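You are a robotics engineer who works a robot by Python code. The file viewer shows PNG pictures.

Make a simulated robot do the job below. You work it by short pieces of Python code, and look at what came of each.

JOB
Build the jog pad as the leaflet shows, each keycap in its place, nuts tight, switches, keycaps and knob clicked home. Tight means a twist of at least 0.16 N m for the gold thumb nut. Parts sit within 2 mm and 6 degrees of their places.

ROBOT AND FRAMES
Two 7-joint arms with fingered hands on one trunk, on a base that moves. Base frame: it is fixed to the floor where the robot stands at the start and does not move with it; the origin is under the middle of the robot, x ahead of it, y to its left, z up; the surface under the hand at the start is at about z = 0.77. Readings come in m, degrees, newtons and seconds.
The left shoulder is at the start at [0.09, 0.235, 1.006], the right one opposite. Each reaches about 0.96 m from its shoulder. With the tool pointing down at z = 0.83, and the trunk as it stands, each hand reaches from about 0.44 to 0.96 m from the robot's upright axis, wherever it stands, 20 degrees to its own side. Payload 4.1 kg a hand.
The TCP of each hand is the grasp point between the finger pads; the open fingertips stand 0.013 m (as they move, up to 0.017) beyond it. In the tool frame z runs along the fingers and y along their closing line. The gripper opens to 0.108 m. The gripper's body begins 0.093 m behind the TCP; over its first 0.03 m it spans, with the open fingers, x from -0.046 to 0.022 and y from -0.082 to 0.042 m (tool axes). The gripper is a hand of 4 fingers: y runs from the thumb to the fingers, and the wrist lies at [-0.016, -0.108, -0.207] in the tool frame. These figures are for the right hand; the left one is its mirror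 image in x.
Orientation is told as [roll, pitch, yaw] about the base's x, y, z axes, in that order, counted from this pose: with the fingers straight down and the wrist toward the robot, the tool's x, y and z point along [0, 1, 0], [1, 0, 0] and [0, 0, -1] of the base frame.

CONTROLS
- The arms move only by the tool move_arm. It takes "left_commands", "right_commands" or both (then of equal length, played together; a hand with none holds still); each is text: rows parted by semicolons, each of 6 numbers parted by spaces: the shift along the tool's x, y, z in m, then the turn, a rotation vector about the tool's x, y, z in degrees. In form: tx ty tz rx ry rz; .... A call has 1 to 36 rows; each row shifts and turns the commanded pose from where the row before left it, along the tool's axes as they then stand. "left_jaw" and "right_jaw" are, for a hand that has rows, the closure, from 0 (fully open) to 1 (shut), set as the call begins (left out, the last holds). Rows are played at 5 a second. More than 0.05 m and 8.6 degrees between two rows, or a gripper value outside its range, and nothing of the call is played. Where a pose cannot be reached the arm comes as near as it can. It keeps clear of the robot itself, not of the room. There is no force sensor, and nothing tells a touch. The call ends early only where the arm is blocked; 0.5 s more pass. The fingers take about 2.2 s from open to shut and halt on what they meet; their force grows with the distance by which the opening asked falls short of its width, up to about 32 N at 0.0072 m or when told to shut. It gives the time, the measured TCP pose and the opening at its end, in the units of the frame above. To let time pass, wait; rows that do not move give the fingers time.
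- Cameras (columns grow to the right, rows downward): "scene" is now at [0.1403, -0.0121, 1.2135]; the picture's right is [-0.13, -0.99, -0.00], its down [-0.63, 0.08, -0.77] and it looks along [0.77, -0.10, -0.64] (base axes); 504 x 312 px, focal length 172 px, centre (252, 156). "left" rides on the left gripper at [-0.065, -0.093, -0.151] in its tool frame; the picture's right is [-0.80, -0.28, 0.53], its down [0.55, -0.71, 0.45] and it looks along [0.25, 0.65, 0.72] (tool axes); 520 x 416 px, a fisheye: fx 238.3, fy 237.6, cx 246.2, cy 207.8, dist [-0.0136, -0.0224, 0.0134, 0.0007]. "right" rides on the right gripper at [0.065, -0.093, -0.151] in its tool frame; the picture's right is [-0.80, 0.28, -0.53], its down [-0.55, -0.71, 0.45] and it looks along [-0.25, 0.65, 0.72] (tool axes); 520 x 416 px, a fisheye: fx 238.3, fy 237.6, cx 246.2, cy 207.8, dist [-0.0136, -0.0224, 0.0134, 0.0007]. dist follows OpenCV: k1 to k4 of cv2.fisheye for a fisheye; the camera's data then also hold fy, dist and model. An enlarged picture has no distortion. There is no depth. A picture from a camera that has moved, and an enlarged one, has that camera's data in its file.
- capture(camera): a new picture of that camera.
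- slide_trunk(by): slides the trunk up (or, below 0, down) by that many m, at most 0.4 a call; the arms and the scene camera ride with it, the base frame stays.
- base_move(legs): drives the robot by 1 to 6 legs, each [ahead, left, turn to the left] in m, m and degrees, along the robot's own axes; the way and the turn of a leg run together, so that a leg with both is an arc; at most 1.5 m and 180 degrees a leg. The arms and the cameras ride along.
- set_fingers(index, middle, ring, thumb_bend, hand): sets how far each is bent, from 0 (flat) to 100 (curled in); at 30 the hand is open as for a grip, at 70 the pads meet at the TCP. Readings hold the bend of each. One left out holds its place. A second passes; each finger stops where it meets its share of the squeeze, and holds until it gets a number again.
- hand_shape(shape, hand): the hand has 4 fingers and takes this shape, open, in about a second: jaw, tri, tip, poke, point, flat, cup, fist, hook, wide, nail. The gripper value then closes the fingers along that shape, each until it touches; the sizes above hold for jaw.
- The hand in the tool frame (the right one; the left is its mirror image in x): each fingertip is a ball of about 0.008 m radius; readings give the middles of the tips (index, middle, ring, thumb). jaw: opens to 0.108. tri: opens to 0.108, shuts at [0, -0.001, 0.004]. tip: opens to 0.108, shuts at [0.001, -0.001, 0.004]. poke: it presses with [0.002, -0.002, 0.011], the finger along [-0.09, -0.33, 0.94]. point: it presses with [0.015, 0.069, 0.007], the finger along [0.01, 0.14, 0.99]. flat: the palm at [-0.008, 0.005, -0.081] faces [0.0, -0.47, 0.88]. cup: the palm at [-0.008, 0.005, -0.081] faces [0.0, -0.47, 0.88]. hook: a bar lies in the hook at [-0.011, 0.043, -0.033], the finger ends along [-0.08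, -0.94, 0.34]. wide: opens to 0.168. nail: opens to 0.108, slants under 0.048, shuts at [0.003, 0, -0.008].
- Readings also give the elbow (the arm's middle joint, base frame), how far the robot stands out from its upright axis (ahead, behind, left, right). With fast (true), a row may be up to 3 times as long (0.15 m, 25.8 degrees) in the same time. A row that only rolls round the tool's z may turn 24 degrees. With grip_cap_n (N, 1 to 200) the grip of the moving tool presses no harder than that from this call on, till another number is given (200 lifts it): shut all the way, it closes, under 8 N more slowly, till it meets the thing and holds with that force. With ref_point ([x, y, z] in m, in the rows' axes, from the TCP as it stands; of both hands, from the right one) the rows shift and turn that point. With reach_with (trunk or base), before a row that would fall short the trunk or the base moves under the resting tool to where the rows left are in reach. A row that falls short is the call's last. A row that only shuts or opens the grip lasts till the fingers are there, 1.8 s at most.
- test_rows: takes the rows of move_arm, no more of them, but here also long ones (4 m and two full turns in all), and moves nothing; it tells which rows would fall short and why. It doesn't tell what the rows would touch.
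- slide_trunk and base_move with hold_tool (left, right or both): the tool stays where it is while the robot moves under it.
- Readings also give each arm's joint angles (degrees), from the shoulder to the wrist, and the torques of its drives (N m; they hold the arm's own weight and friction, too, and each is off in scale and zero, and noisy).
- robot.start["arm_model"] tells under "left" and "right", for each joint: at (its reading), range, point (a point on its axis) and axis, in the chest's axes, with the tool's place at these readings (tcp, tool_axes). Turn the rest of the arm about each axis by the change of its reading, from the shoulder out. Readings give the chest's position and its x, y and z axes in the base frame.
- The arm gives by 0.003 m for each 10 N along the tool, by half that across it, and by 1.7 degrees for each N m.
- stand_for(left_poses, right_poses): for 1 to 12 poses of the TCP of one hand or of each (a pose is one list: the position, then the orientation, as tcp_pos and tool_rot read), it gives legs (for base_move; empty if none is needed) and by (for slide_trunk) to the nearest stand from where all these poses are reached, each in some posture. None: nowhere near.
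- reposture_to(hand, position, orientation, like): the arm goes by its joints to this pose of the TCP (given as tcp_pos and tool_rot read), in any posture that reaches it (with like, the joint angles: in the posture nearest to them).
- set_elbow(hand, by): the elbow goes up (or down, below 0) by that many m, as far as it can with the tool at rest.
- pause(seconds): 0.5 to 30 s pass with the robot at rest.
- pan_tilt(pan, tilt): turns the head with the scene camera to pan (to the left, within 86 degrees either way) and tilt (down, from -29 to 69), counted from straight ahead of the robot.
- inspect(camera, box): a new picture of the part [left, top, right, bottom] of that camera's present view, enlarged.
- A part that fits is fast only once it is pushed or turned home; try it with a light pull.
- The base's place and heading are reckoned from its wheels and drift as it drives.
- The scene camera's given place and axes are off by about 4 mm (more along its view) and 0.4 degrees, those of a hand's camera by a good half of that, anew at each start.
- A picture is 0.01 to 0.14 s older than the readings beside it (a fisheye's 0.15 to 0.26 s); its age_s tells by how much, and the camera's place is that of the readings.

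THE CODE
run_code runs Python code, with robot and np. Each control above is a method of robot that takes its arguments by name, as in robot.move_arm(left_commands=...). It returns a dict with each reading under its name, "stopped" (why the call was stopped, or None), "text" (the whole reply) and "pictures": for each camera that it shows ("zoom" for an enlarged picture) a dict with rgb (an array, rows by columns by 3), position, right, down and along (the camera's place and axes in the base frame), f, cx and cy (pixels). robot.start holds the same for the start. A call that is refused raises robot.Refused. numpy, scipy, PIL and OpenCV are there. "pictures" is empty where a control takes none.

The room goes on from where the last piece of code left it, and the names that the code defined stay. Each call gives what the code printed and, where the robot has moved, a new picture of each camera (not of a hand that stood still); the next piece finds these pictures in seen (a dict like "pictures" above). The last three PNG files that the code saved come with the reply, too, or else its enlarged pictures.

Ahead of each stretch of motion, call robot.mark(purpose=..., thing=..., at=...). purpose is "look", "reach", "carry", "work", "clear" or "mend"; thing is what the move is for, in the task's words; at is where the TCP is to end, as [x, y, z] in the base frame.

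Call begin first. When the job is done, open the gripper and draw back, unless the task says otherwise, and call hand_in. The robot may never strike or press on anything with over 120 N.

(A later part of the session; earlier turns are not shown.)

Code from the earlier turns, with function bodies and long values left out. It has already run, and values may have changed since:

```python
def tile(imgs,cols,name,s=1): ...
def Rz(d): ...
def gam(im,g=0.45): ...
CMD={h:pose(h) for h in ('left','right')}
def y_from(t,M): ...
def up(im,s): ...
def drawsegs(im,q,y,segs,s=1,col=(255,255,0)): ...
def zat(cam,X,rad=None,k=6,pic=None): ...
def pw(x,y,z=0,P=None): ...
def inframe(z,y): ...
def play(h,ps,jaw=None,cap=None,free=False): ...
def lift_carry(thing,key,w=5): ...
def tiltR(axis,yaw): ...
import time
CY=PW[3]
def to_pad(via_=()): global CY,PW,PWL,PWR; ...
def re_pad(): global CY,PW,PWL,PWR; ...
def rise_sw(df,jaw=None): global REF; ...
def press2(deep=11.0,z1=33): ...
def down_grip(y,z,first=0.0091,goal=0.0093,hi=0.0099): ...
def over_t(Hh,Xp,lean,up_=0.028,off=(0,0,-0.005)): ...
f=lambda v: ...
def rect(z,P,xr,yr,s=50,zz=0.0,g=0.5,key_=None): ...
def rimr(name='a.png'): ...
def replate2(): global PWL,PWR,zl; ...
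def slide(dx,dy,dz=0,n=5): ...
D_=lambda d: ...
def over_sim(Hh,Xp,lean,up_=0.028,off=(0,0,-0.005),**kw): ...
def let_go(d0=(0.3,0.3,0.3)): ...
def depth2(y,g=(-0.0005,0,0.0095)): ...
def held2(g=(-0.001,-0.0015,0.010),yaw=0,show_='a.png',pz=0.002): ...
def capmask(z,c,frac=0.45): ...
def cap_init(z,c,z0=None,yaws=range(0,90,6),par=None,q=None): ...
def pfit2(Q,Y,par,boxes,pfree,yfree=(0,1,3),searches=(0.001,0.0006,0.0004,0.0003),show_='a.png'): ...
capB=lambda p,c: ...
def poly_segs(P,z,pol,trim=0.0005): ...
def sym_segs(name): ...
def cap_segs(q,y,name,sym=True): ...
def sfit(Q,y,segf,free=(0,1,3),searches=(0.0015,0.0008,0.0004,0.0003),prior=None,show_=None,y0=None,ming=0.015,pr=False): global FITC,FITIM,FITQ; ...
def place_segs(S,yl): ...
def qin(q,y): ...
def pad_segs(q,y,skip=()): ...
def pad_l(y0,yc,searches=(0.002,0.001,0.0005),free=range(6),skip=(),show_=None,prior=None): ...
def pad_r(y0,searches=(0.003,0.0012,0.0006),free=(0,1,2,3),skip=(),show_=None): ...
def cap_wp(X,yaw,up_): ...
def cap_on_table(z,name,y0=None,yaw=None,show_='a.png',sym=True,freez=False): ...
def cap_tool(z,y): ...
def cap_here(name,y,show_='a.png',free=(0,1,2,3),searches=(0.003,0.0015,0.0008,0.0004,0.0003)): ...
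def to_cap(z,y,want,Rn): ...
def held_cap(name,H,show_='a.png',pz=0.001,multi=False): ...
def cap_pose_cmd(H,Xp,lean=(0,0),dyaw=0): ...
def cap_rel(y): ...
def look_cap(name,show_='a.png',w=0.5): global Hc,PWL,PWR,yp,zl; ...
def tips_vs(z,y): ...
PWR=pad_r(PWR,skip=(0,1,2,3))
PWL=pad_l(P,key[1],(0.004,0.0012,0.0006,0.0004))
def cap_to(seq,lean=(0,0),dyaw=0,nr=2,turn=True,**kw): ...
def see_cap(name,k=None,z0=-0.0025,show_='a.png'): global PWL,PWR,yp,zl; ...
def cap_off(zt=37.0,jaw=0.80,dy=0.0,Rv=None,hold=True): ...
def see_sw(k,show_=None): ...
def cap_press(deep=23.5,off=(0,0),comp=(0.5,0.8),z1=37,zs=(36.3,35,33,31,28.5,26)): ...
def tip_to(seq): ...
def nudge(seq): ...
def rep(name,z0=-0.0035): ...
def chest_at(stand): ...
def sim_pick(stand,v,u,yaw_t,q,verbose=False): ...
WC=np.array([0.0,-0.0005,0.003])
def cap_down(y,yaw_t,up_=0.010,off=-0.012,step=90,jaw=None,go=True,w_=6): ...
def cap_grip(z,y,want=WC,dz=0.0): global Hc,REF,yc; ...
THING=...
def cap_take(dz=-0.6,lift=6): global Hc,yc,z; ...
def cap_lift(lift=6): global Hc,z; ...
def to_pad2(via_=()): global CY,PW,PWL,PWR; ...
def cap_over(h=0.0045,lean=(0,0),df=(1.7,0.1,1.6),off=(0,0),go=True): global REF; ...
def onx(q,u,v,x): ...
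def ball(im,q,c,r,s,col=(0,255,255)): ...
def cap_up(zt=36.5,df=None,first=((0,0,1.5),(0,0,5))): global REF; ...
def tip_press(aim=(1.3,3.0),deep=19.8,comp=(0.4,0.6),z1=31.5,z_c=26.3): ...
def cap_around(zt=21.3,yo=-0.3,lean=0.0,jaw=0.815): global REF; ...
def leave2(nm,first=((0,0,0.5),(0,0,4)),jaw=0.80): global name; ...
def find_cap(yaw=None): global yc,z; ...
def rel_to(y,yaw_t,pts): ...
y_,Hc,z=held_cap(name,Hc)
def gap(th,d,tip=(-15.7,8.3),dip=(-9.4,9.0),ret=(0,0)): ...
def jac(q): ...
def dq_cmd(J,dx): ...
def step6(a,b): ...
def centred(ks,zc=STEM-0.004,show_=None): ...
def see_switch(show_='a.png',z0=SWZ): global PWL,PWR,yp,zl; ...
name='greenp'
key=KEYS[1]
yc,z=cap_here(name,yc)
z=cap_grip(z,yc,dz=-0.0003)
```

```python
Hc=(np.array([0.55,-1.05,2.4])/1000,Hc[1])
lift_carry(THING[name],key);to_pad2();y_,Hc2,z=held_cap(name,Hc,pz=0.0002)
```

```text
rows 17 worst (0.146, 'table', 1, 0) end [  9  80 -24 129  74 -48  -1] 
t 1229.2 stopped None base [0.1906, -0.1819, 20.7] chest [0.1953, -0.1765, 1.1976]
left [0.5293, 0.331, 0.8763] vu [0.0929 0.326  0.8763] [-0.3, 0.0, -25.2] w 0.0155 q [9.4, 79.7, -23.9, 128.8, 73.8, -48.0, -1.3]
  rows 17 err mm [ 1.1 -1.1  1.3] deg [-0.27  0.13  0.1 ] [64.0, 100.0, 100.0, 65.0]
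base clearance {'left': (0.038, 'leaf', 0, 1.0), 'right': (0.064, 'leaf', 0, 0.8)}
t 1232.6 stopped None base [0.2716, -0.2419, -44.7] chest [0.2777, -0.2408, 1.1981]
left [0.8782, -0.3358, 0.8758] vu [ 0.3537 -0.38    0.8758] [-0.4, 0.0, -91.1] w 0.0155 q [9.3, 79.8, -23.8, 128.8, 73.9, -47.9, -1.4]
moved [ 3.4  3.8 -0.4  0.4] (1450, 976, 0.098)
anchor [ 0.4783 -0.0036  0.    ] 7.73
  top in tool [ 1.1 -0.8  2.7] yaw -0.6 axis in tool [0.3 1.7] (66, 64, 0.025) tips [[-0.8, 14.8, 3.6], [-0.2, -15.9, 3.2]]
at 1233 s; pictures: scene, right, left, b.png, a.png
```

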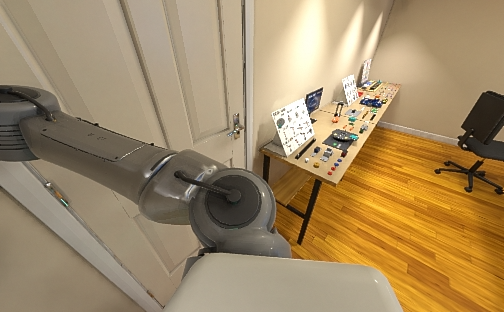

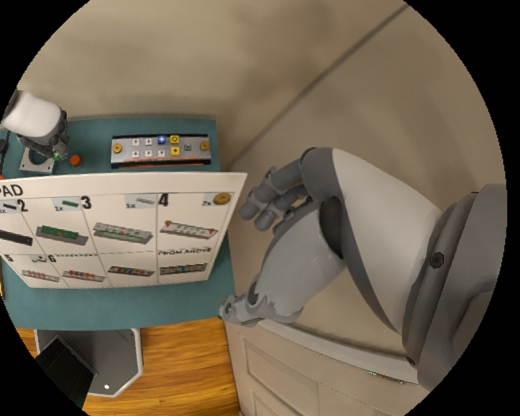

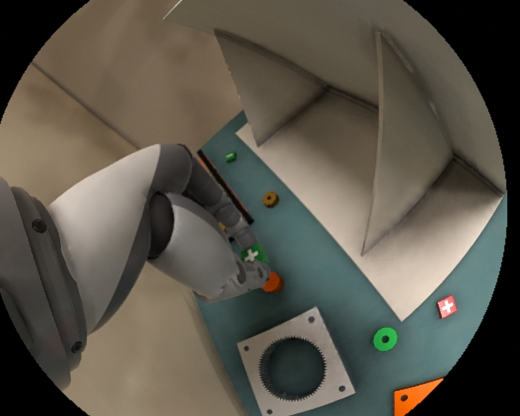

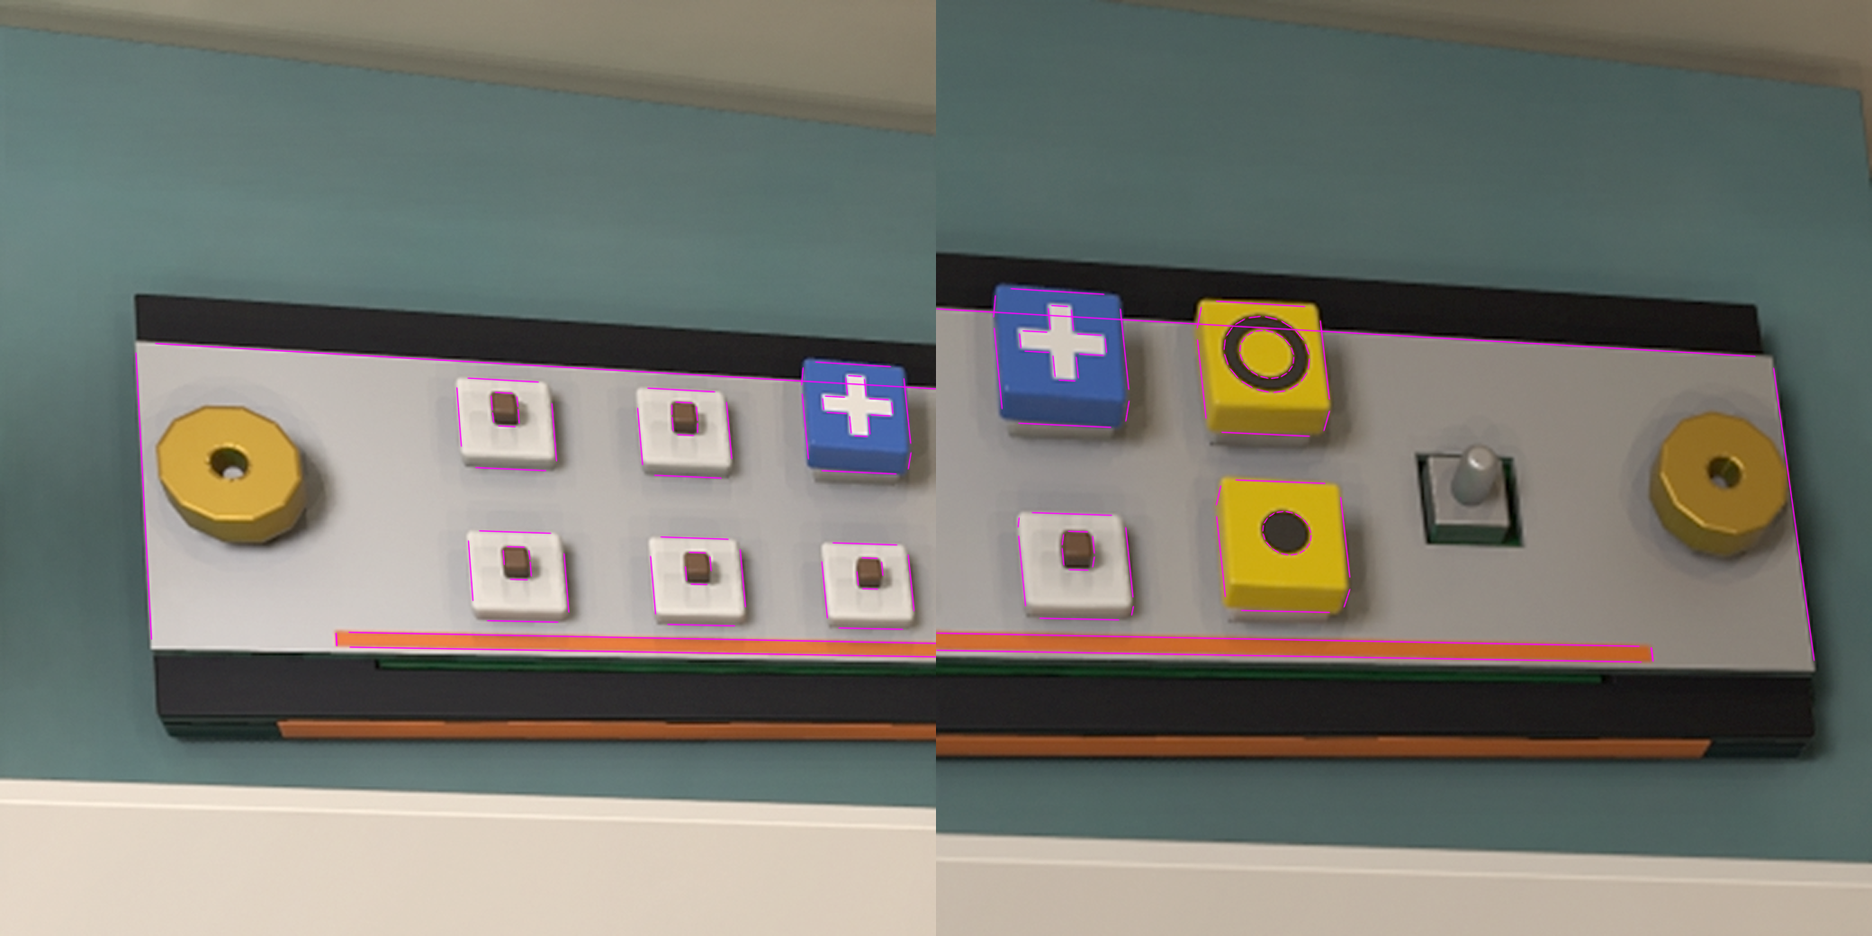

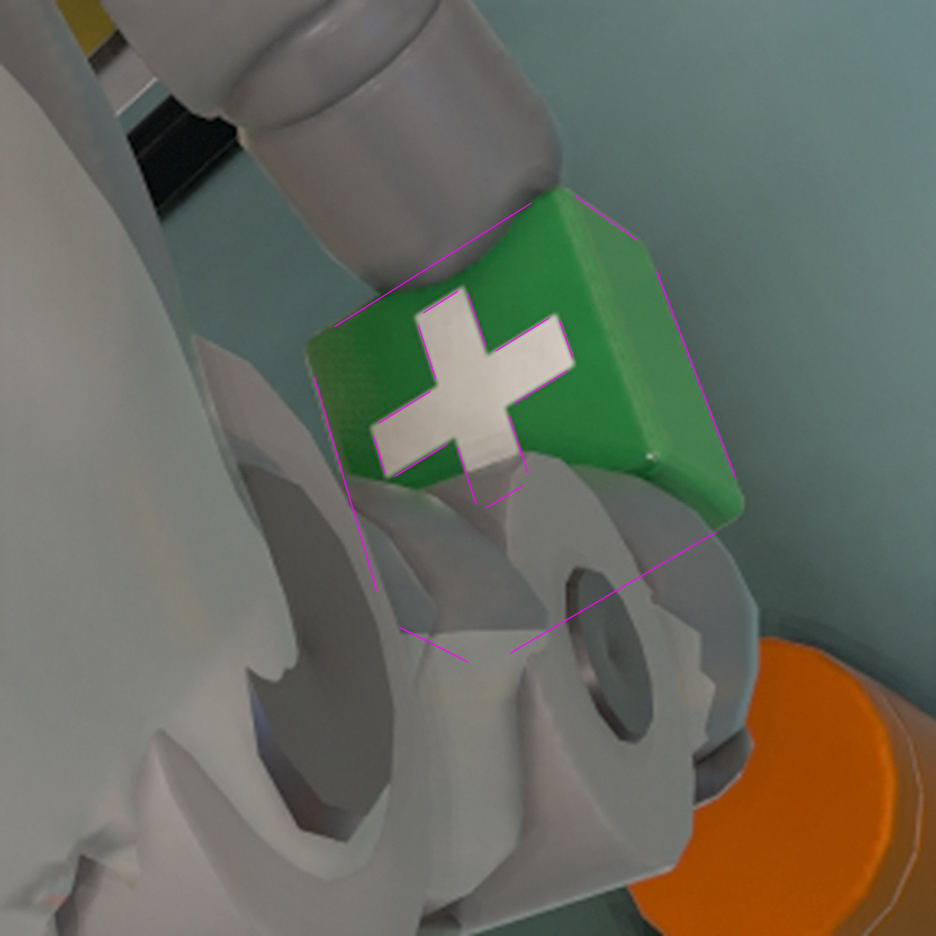

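```python
Hc=Hc2;cap_over(h=0.0045,lean=(0,14),df=(-0.6,-2,1.0),off=(0,1.0),go=False)
```

```text
rows 9 worst (0.039, 'leaf', 2, 0) end [ 24  51 -32 102  53 -41   3]
at 1233 s; pictures: none, as the robot has not moved
```

```python
cap_over(h=0.0045,lean=(0,14),df=(-0.6,-2,1.0),off=(0,1.0))
```

```text
rows 9 worst (0.039, 'leaf', 2, 0) end [ 24  51 -32 102  53 -41   3] 
t 1235.3 stopped None base [0.2716, -0.2418, -44.7] chest [0.2774, -0.2423, 1.1971]
left [0.9631, -0.514, 0.8153] vu [ 0.4117 -0.571   0.8153] [0.4, -15.5, -79.3] w 0.0155 q [23.9, 51.2, -32.0, 102.2, 52.9, -40.8, 2.9]
  rows 9 err mm [-0.9 -1.2 -0.3] deg [ 0.07 -0.2  -0.12] [64.0, 100.0, 100.0, 65.0]
  CAP [1.63 2.1  4.77] yaw 0.0 axis [-0.2 13.9] | mono [1.57 2.23 4.89] (67, 64, 0.017) right dx,dy [ 1.07 -0.24] (31, 17, 0.14) dz -0.25 top in tool [ 1.2 -0.7  2.8] pad (1086, 956, 0.069)
  F [0. 0. 0.] tips [[14.8, 19.3, 29.4], [15.0, 49.0, 21.7]]
  tool in plate [15.36 34.55 28.95] cmd [14.53 35.31 27.59] diff [ 0.83 -0.77  1.37] PWL [-2.28 -0.39 -0.74] [10.09 -0.08 -0.1 ]
(0.044, 'back')
at 1235 s; pictures: scene, left, a.png
```

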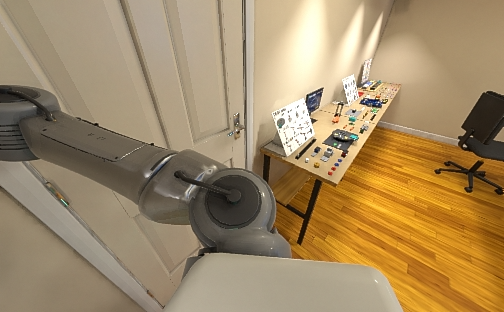

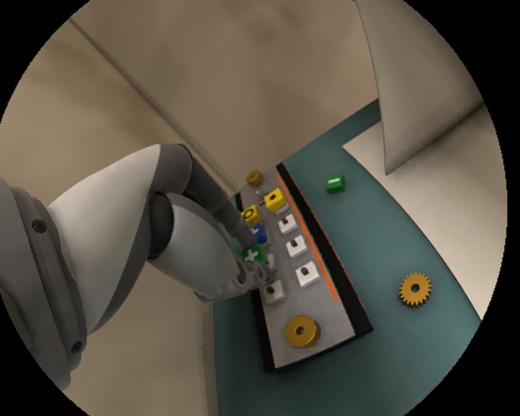

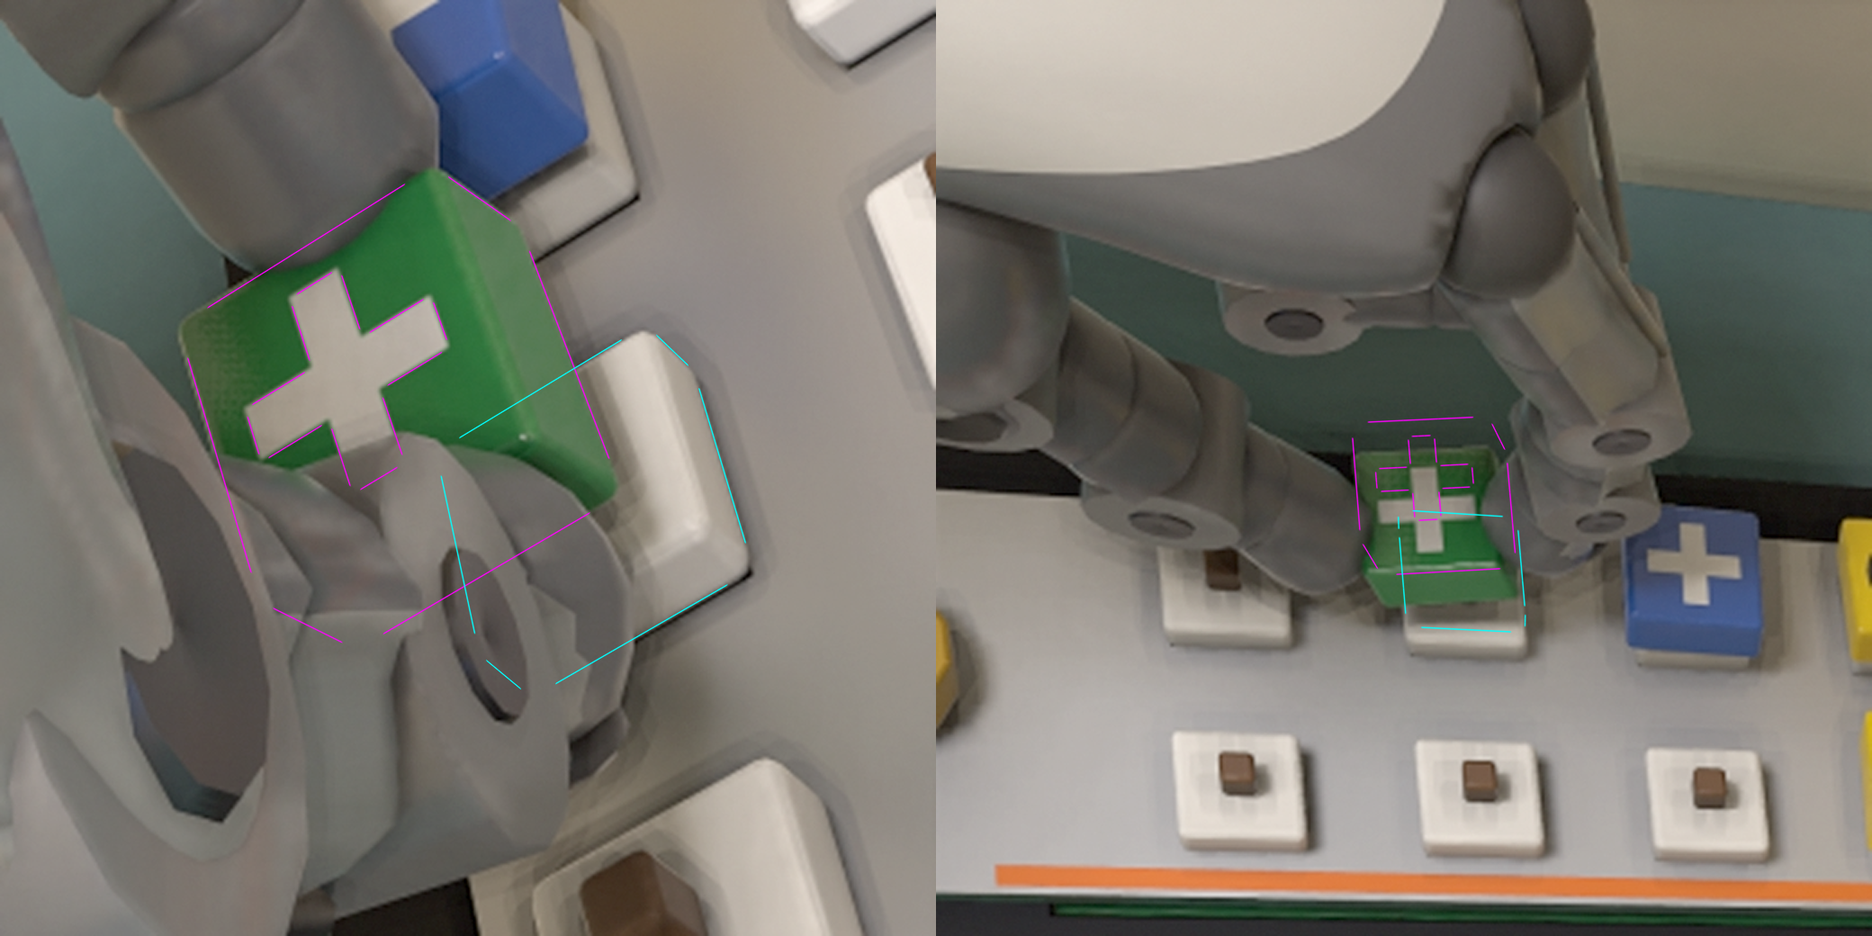

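```python
P=PWR.copy();P[4:]=0;P[2]=0.787;P=pad_r(P,(0.008,0.005,0.003,0.0015),free=(0,1,3),skip=(1,));PWR=pad_r(P,(0.003,0.0012,0.0006),skip=(1,));print(np.round(PWR,4),FITQ)
look_cap(name)
```

```text
[ 0.9541 -0.5508  0.786  10.1136  0.      0.    ] (1327, 914, 0.088)
  CAP [1.62 1.97 4.64] yaw -0.0 axis [-0.3 14.1] | mono [1.56 2.08 4.76] (66, 63, 0.014) right dx,dy [-0.1  -0.22] (74, 70, 0.05) dz -0.23 top in tool [ 1.2 -0.7  2.9] pad (1122, 1034, 0.072)
  F [0. 0. 0.] tips [[14.7, 19.3, 29.3], [15.0, 49.0, 21.6]]
  tool in plate [15.29 34.5  28.88] cmd [14.53 35.31 27.59] diff [ 0.77 -0.81  1.3 ] PWL [-2.27 -0.33 -0.65] [10.1   0.04 -0.08]
at 1235 s; pictures: a.png
```

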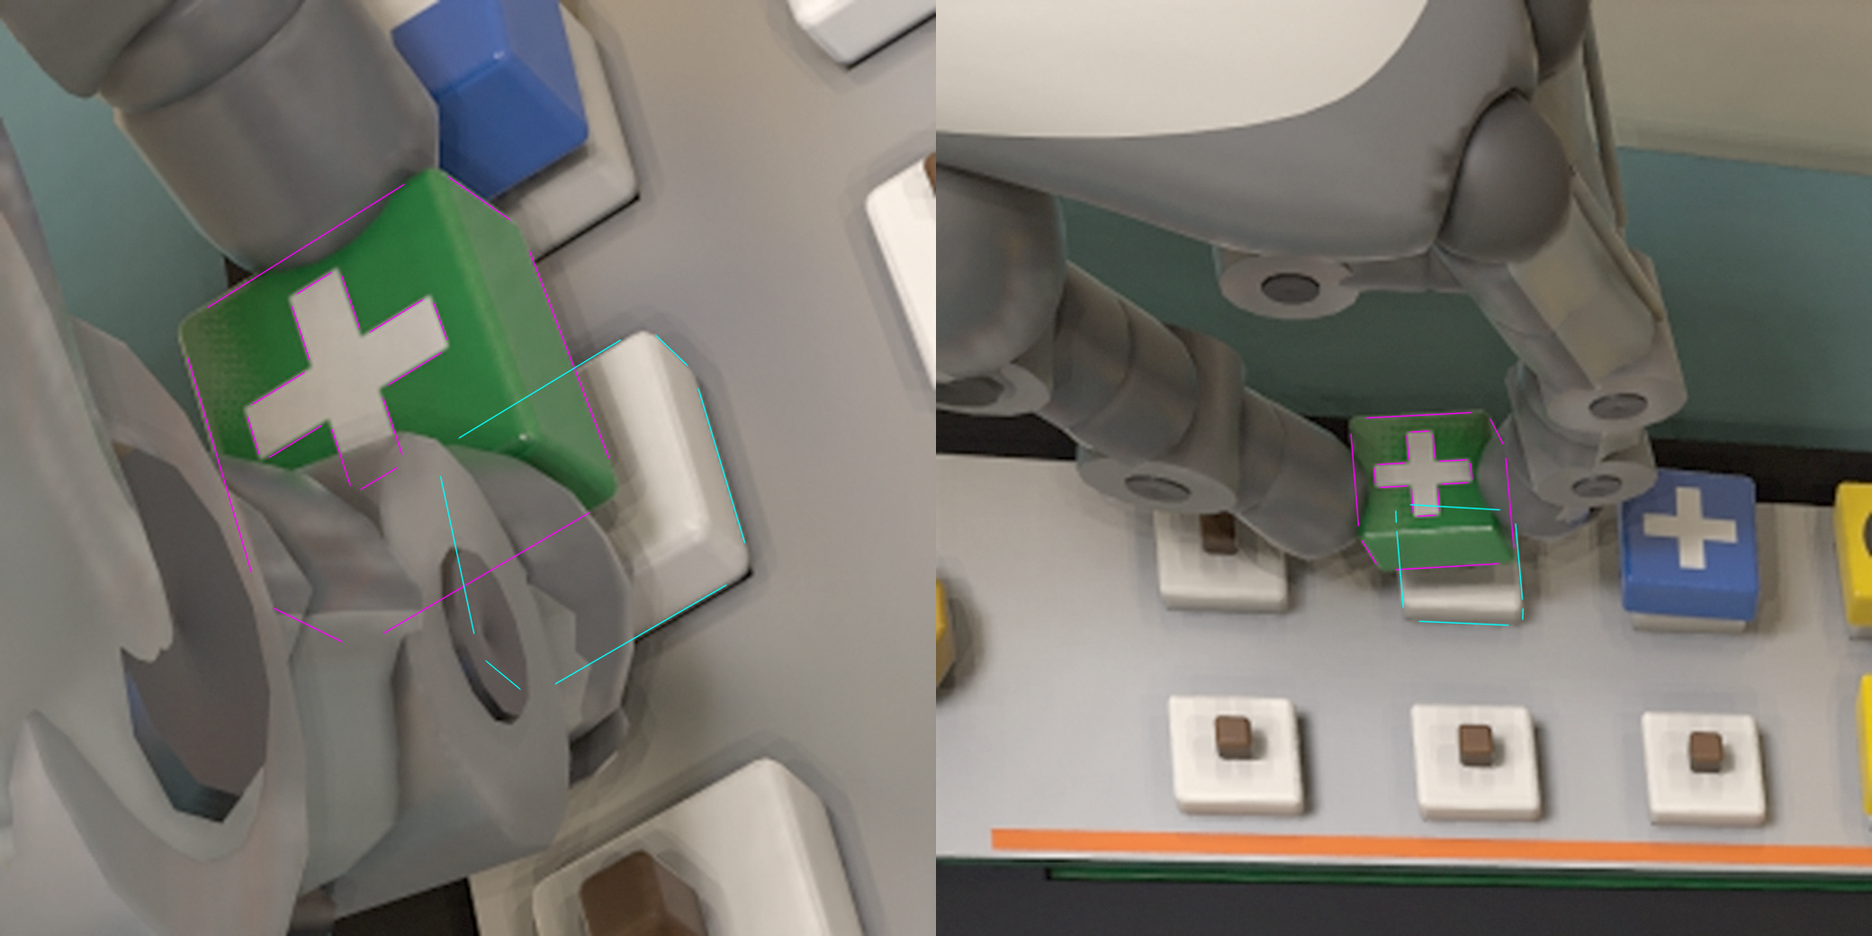

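```python
cap_to([(0.6,1.4,3.0),(0,1.0,1.4),(0,0.9,0.2),(0,0.9,-0.3)],lean=(0,14));time.sleep(0.5);look_cap(name)
```

```text
t 1236.5 stopped None base [0.2716, -0.2418, -44.7] chest [0.2775, -0.2426, 1.1971]
left [0.9632, -0.5155, 0.8101] vu [ 0.4116 -0.5725  0.8101] [0.1, -15.2, -79.1] w 0.0156 q [24.1, 50.7, -32.4, 101.5, 53.2, -40.8, 2.7]
  rows 4 err mm [ 0.5 -1.3 -0.6] deg [ 0.01 -0.26 -0.02] [64.0, 100.0, 100.0, 65.0]
  CAP [-0.35  0.48 -0.29] yaw 0.1 axis [-0.1 13.4] | mono [-0.45  0.69 -0.08] (68, 64, 0.021) right dx,dy [ 0.01 -0.41] (75, 67, 0.051) dz -0.43 top in tool [ 1.2 -0.8  2.7] pad (1083, 988, 0.067)
  F [-0.6 -1.6 -0.5] tips [[13.3, 17.4, 23.4], [13.1, 47.3, 16.6]]
  tool in plate [13.47 32.72 23.84] cmd [12.98 34.16 22.67] diff [ 0.49 -1.44  1.17] PWL [-1.49  0.29 -1.74] [10.15 -0.02 -0.21]
at 1236 s; pictures: scene, left, a.png
```

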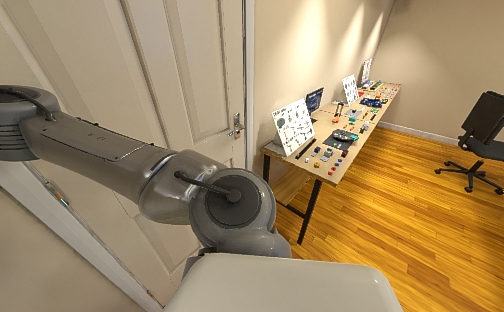

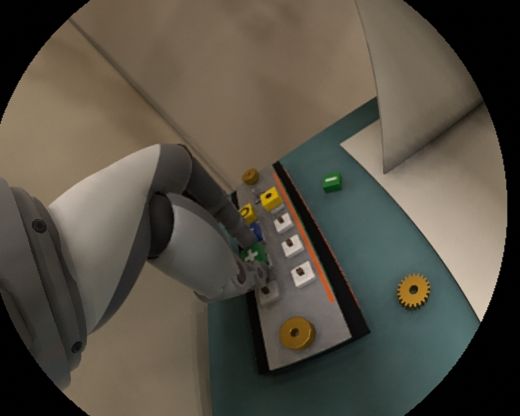

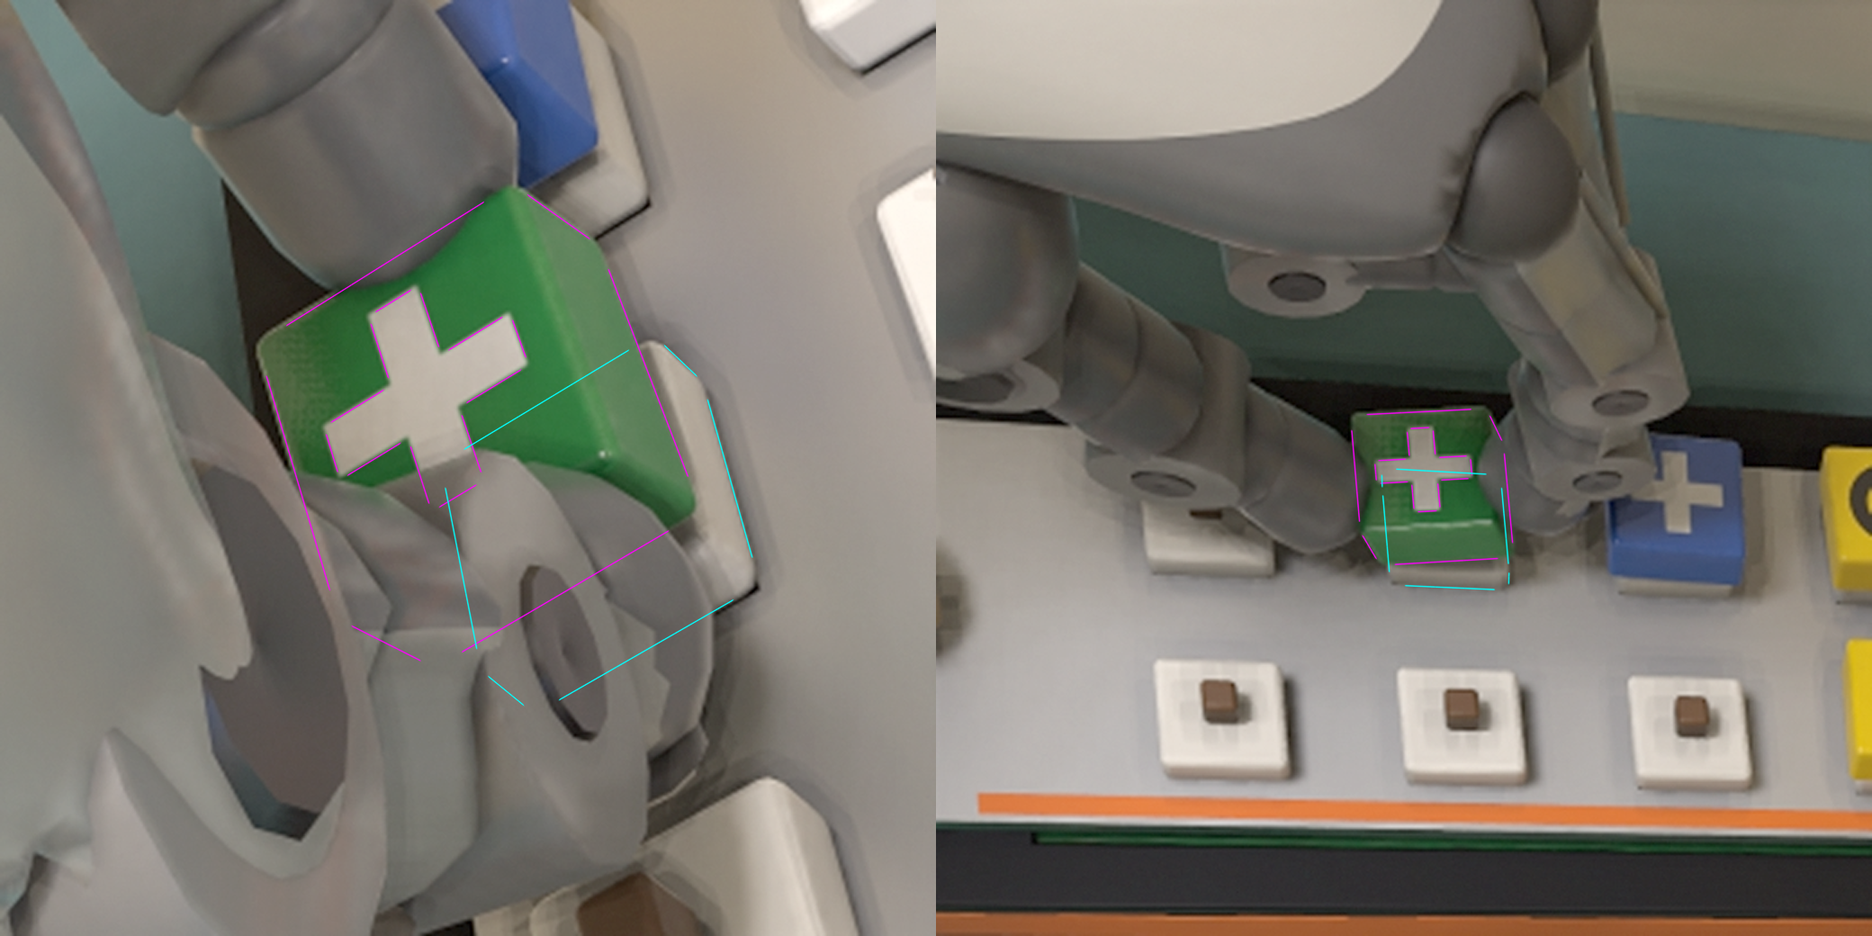

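```python
nudge([(0.3,-0.3,-0.5),(0.35,-0.7,-1.0)]);time.sleep(0.5);look_cap(name)
```

```text
t 1237.1 stopped None base [0.2716, -0.2418, -44.7] chest [0.2774, -0.2424, 1.1971]
left [0.9633, -0.5157, 0.81] vu [ 0.4117 -0.5727  0.81  ] [0.1, -15.2, -79.1] w 0.0156 q [24.2, 50.7, -32.5, 101.4, 53.2, -40.8, 2.7]
  rows 2 err mm [ 0.1 -0.9  0.3] deg [ 0.01 -0.26 -0.02] [64.0, 100.0, 100.0, 64.0]
  CAP [-0.1  -0.3  -0.78] yaw 0.0 axis [-0.3 11. ] | mono [-0.21 -0.08 -0.56] (68, 66, 0.023) right dx,dy [-0.01 -0.42] (76, 68, 0.053) dz -0.45 top in tool [ 1.3 -0.2  2.5] pad (1053, 931, 0.063)
  F [0.1 1.2 3. ] tips [[13.4, 16.7, 22.6], [13.2, 46.6, 15.9]]
  tool in plate [13.55 32.06 23.08] cmd [13.33 33.46 21.67] diff [ 0.22 -1.4   1.41] PWL [-1.58  0.81 -1.13] [10.14 -0.06 -0.23]
at 1237 s; pictures: scene, a.png
```

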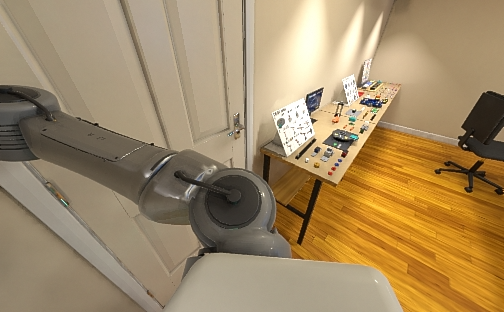

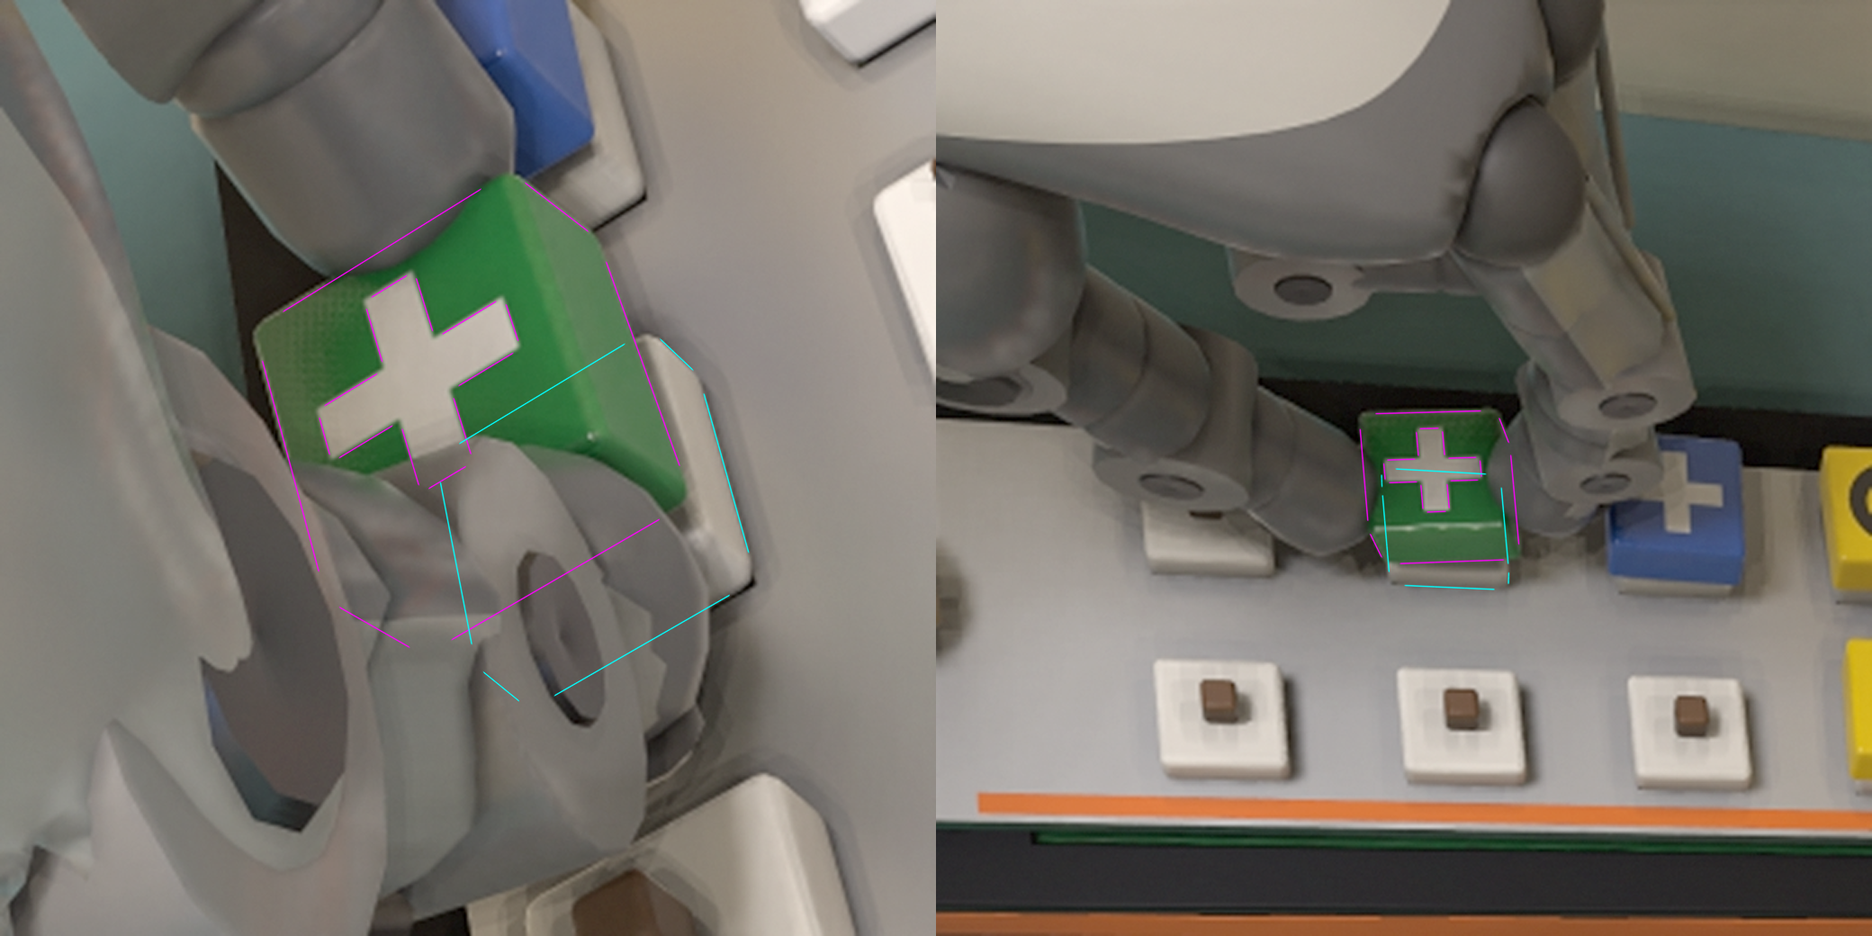

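```python
def let_go():
    p0,R0=CMD['left'];play('left',[(p0+Rz(CY)@np.array(d)/1000,R0) for d in ((0,0.3,0.5),(0,0.7,0.9),(0,0.9,1.1))],jaw=0.835,cap=5);time.sleep(0.25);rep(name,-0.0025)
let_go()
```

```text
t 1237.9 stopped None base [0.2716, -0.2418, -44.7] chest [0.2775, -0.2425, 1.1971]
left [0.9628, -0.5162, 0.8108] vu [ 0.4111 -0.5732  0.8108] [0.1, -15.2, -79.1] w 0.0175 q [24.1, 50.8, -32.4, 101.6, 53.2, -40.9, 2.7]
  rows 3 err mm [-0.2 -2.2  0. ] deg [ 0.01 -0.26 -0.02] [62.0, 100.0, 100.0, 64.0]
  cap 1 [-0.03 -0.48 -1.01] yaw -2.3 axis [1.4 8.9] (163, 153, 0.043)
  tool in plate [13.41 32.76 23.45] cmd [13.33 34.36 22.77] diff [ 0.08 -1.6   0.68] PWL [-0.75  0.79 -0.66] [10.17 -0.07 -0.1 ]
  tips [[-0.2, -15.3, 23.7], [-1.6, 17.3, 16.5]] F [ 0.2 -0.7 -0.3]
at 1238 s; pictures: scene, a.png
```

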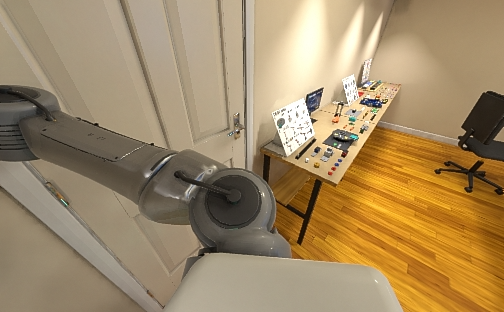

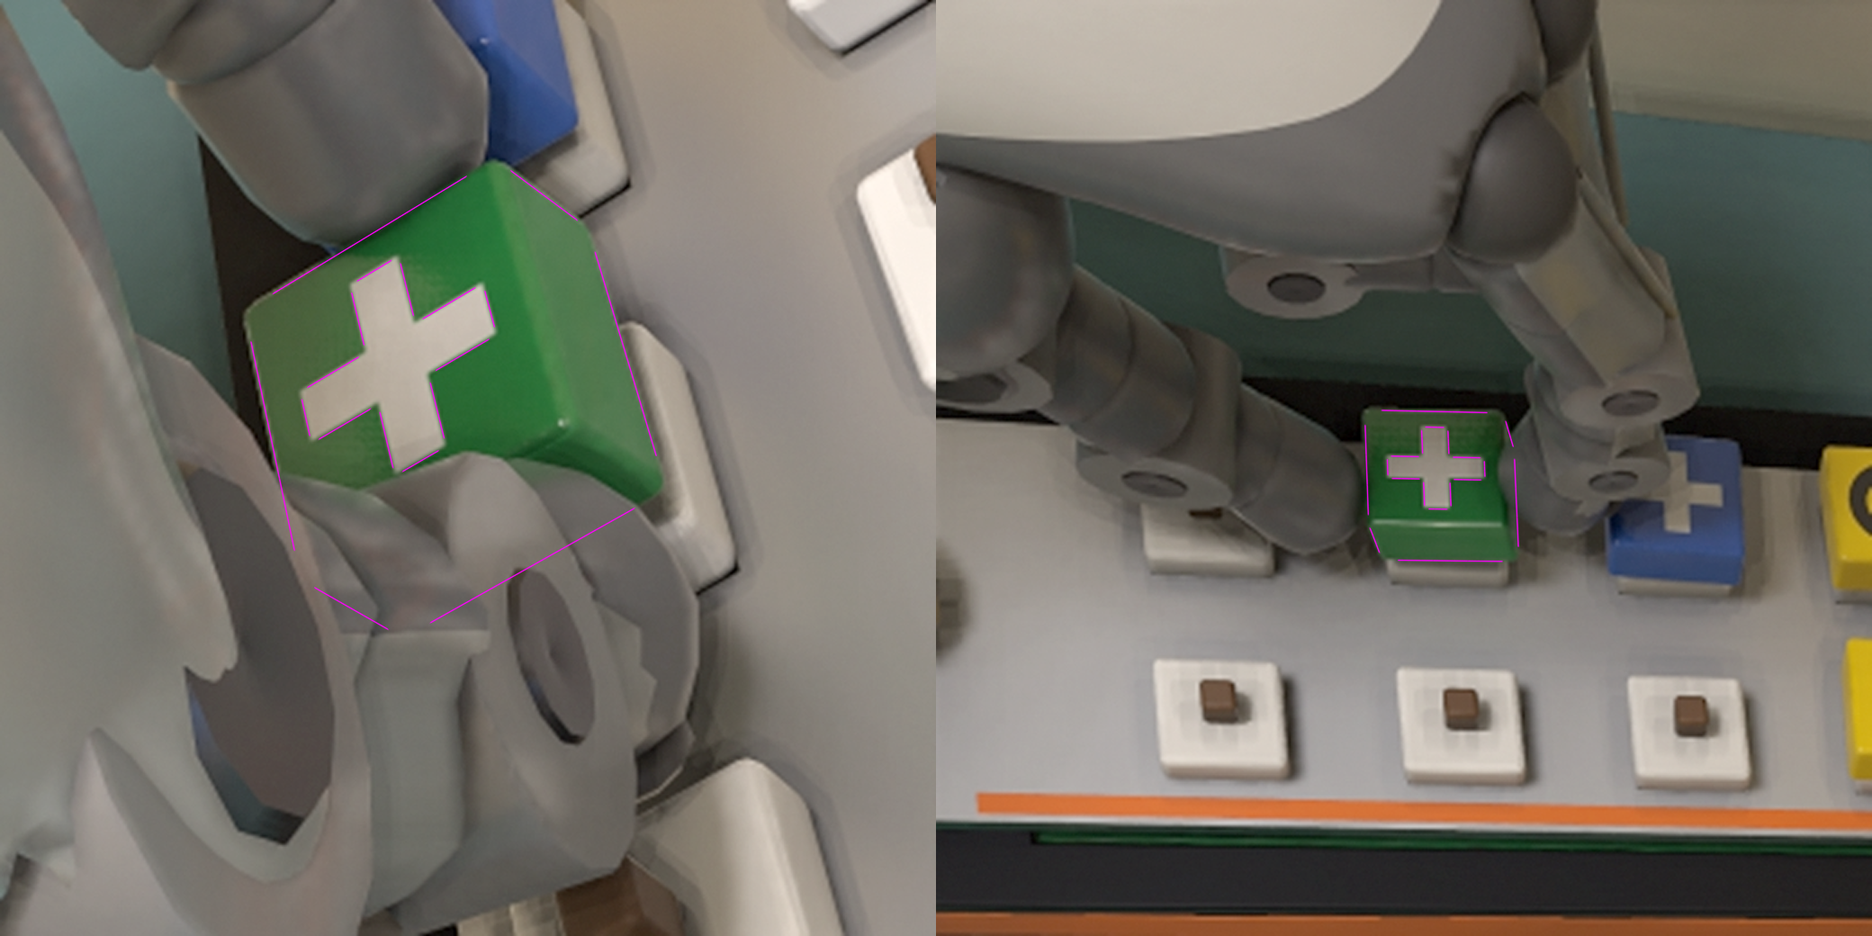

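```python
cap_up(df=np.array([0.0,-1.8,0.6]))
```

```text
t 1239.7 stopped None base [0.2716, -0.2418, -44.7] chest [0.2776, -0.2427, 1.1971]
left [0.9673, -0.5093, 0.8233] vu [ 0.4165 -0.5669  0.8233] [0.3, -0.2, -79.7] w 0.0182 q [33.9, 52.4, -37.5, 99.4, 58.0, -57.1, 5.6]
  rows 6 err mm [ 0.7 -1.5 -0.6] deg [-0.14 -0.33  0.02] [63.0, 100.0, 100.0, 63.0]
t 1240.6 stopped None base [0.2716, -0.2418, -44.7] chest [0.2776, -0.2426, 1.1971]
left [0.9671, -0.5097, 0.8236] vu [ 0.4162 -0.5673  0.8236] [0.3, -0.3, -79.7] w 0.0094 q [33.9, 52.4, -37.5, 99.5, 57.9, -57.0, 5.6]
   [71.0, 95.0, 97.0, 68.0] [[-0.0026, 0.0076, 0.0018], [0.0095, -0.0041, -0.0536], [0.0265, -0.007, -0.063], [0.0, -0.0079, 0.0005]]
  cap 1 [ 1.34  1.73 -4.59] yaw 1.9 axis [-6.8 -6.8] (36, 23, 0.043)
  tool in plate [18.03 37.65 36.3 ] cmd [18.  39.8 35.9] diff [ 0.03 -2.15  0.4 ] PWL [-1.28  0.83 -0.44] [10.09 -0.12 -0.08]
  tips [[0.5, 0.0, 34.5], [3.0, 15.6, 35.8]] F [0. 0. 0.]
at 1241 s; pictures: scene, left, a.png
```

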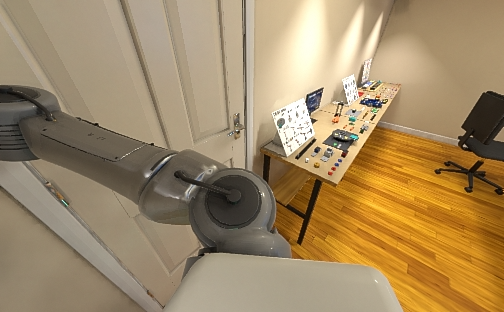

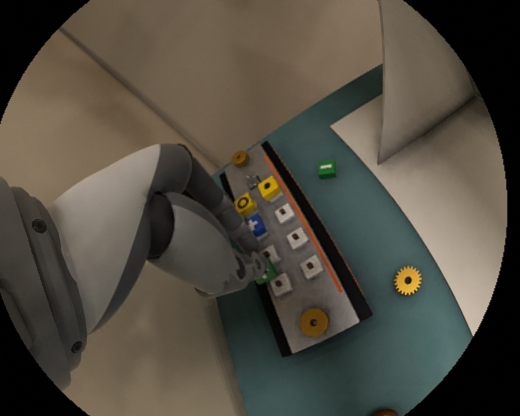

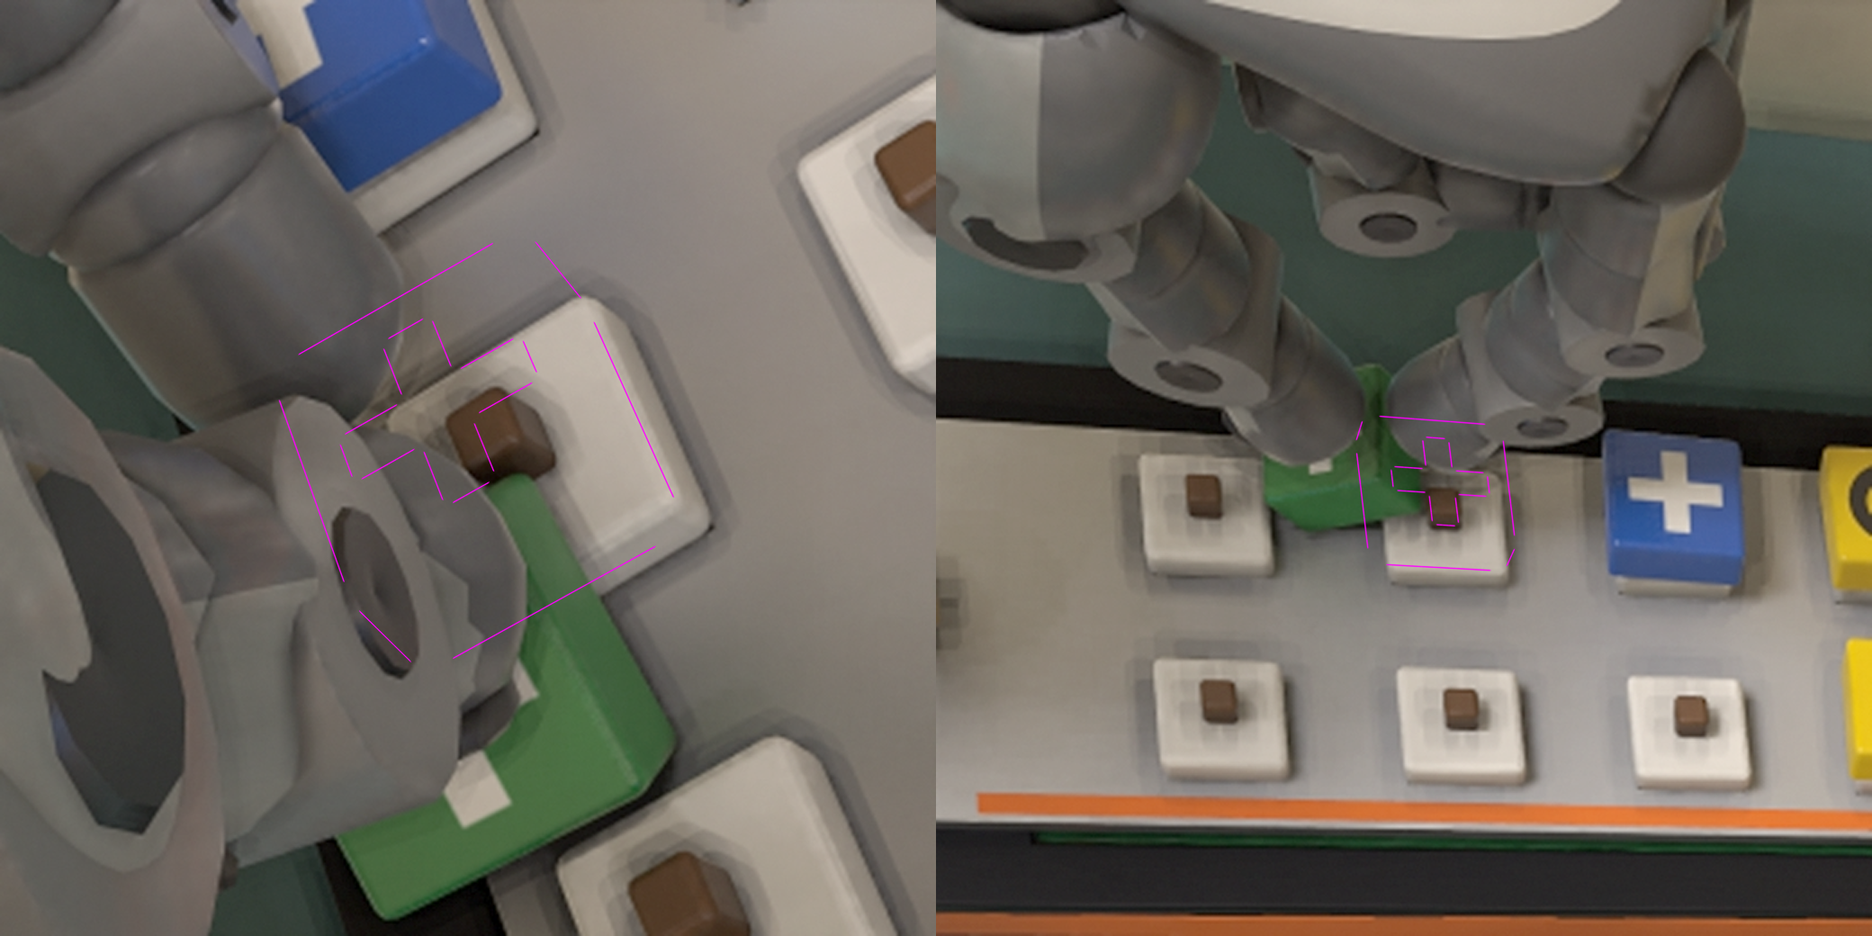

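```python
sf=lambda q,y:cap_segs(q,y,name)
zl=zat('left',pw(0.017,0.045,0.008,PWL),k=7);zr=zat('right',pw(0.017,0.045,0.008,PWR),k=12);Q=[inframe(zl,PWL),inframe(zr,PWR)]
ims=[]
y=y_from(np.array([0.017,0.042,0.0035]),tiltR((0,25),0))
for z_,q_ in zip((zl,zr),Q):
    im=up(gam(z_['rgb'],0.7),2);drawsegs(im,q_,y,sf(q_,y),2,(255,0,255));ims.append(im)
tile(ims,2,'a.png',1.0)
```

```text
at 1241 s; pictures: none, as the robot has not moved
```

```python
tile(ims,2,'c.png',0.95)
```

```text
at 1241 s; pictures: c.png
```

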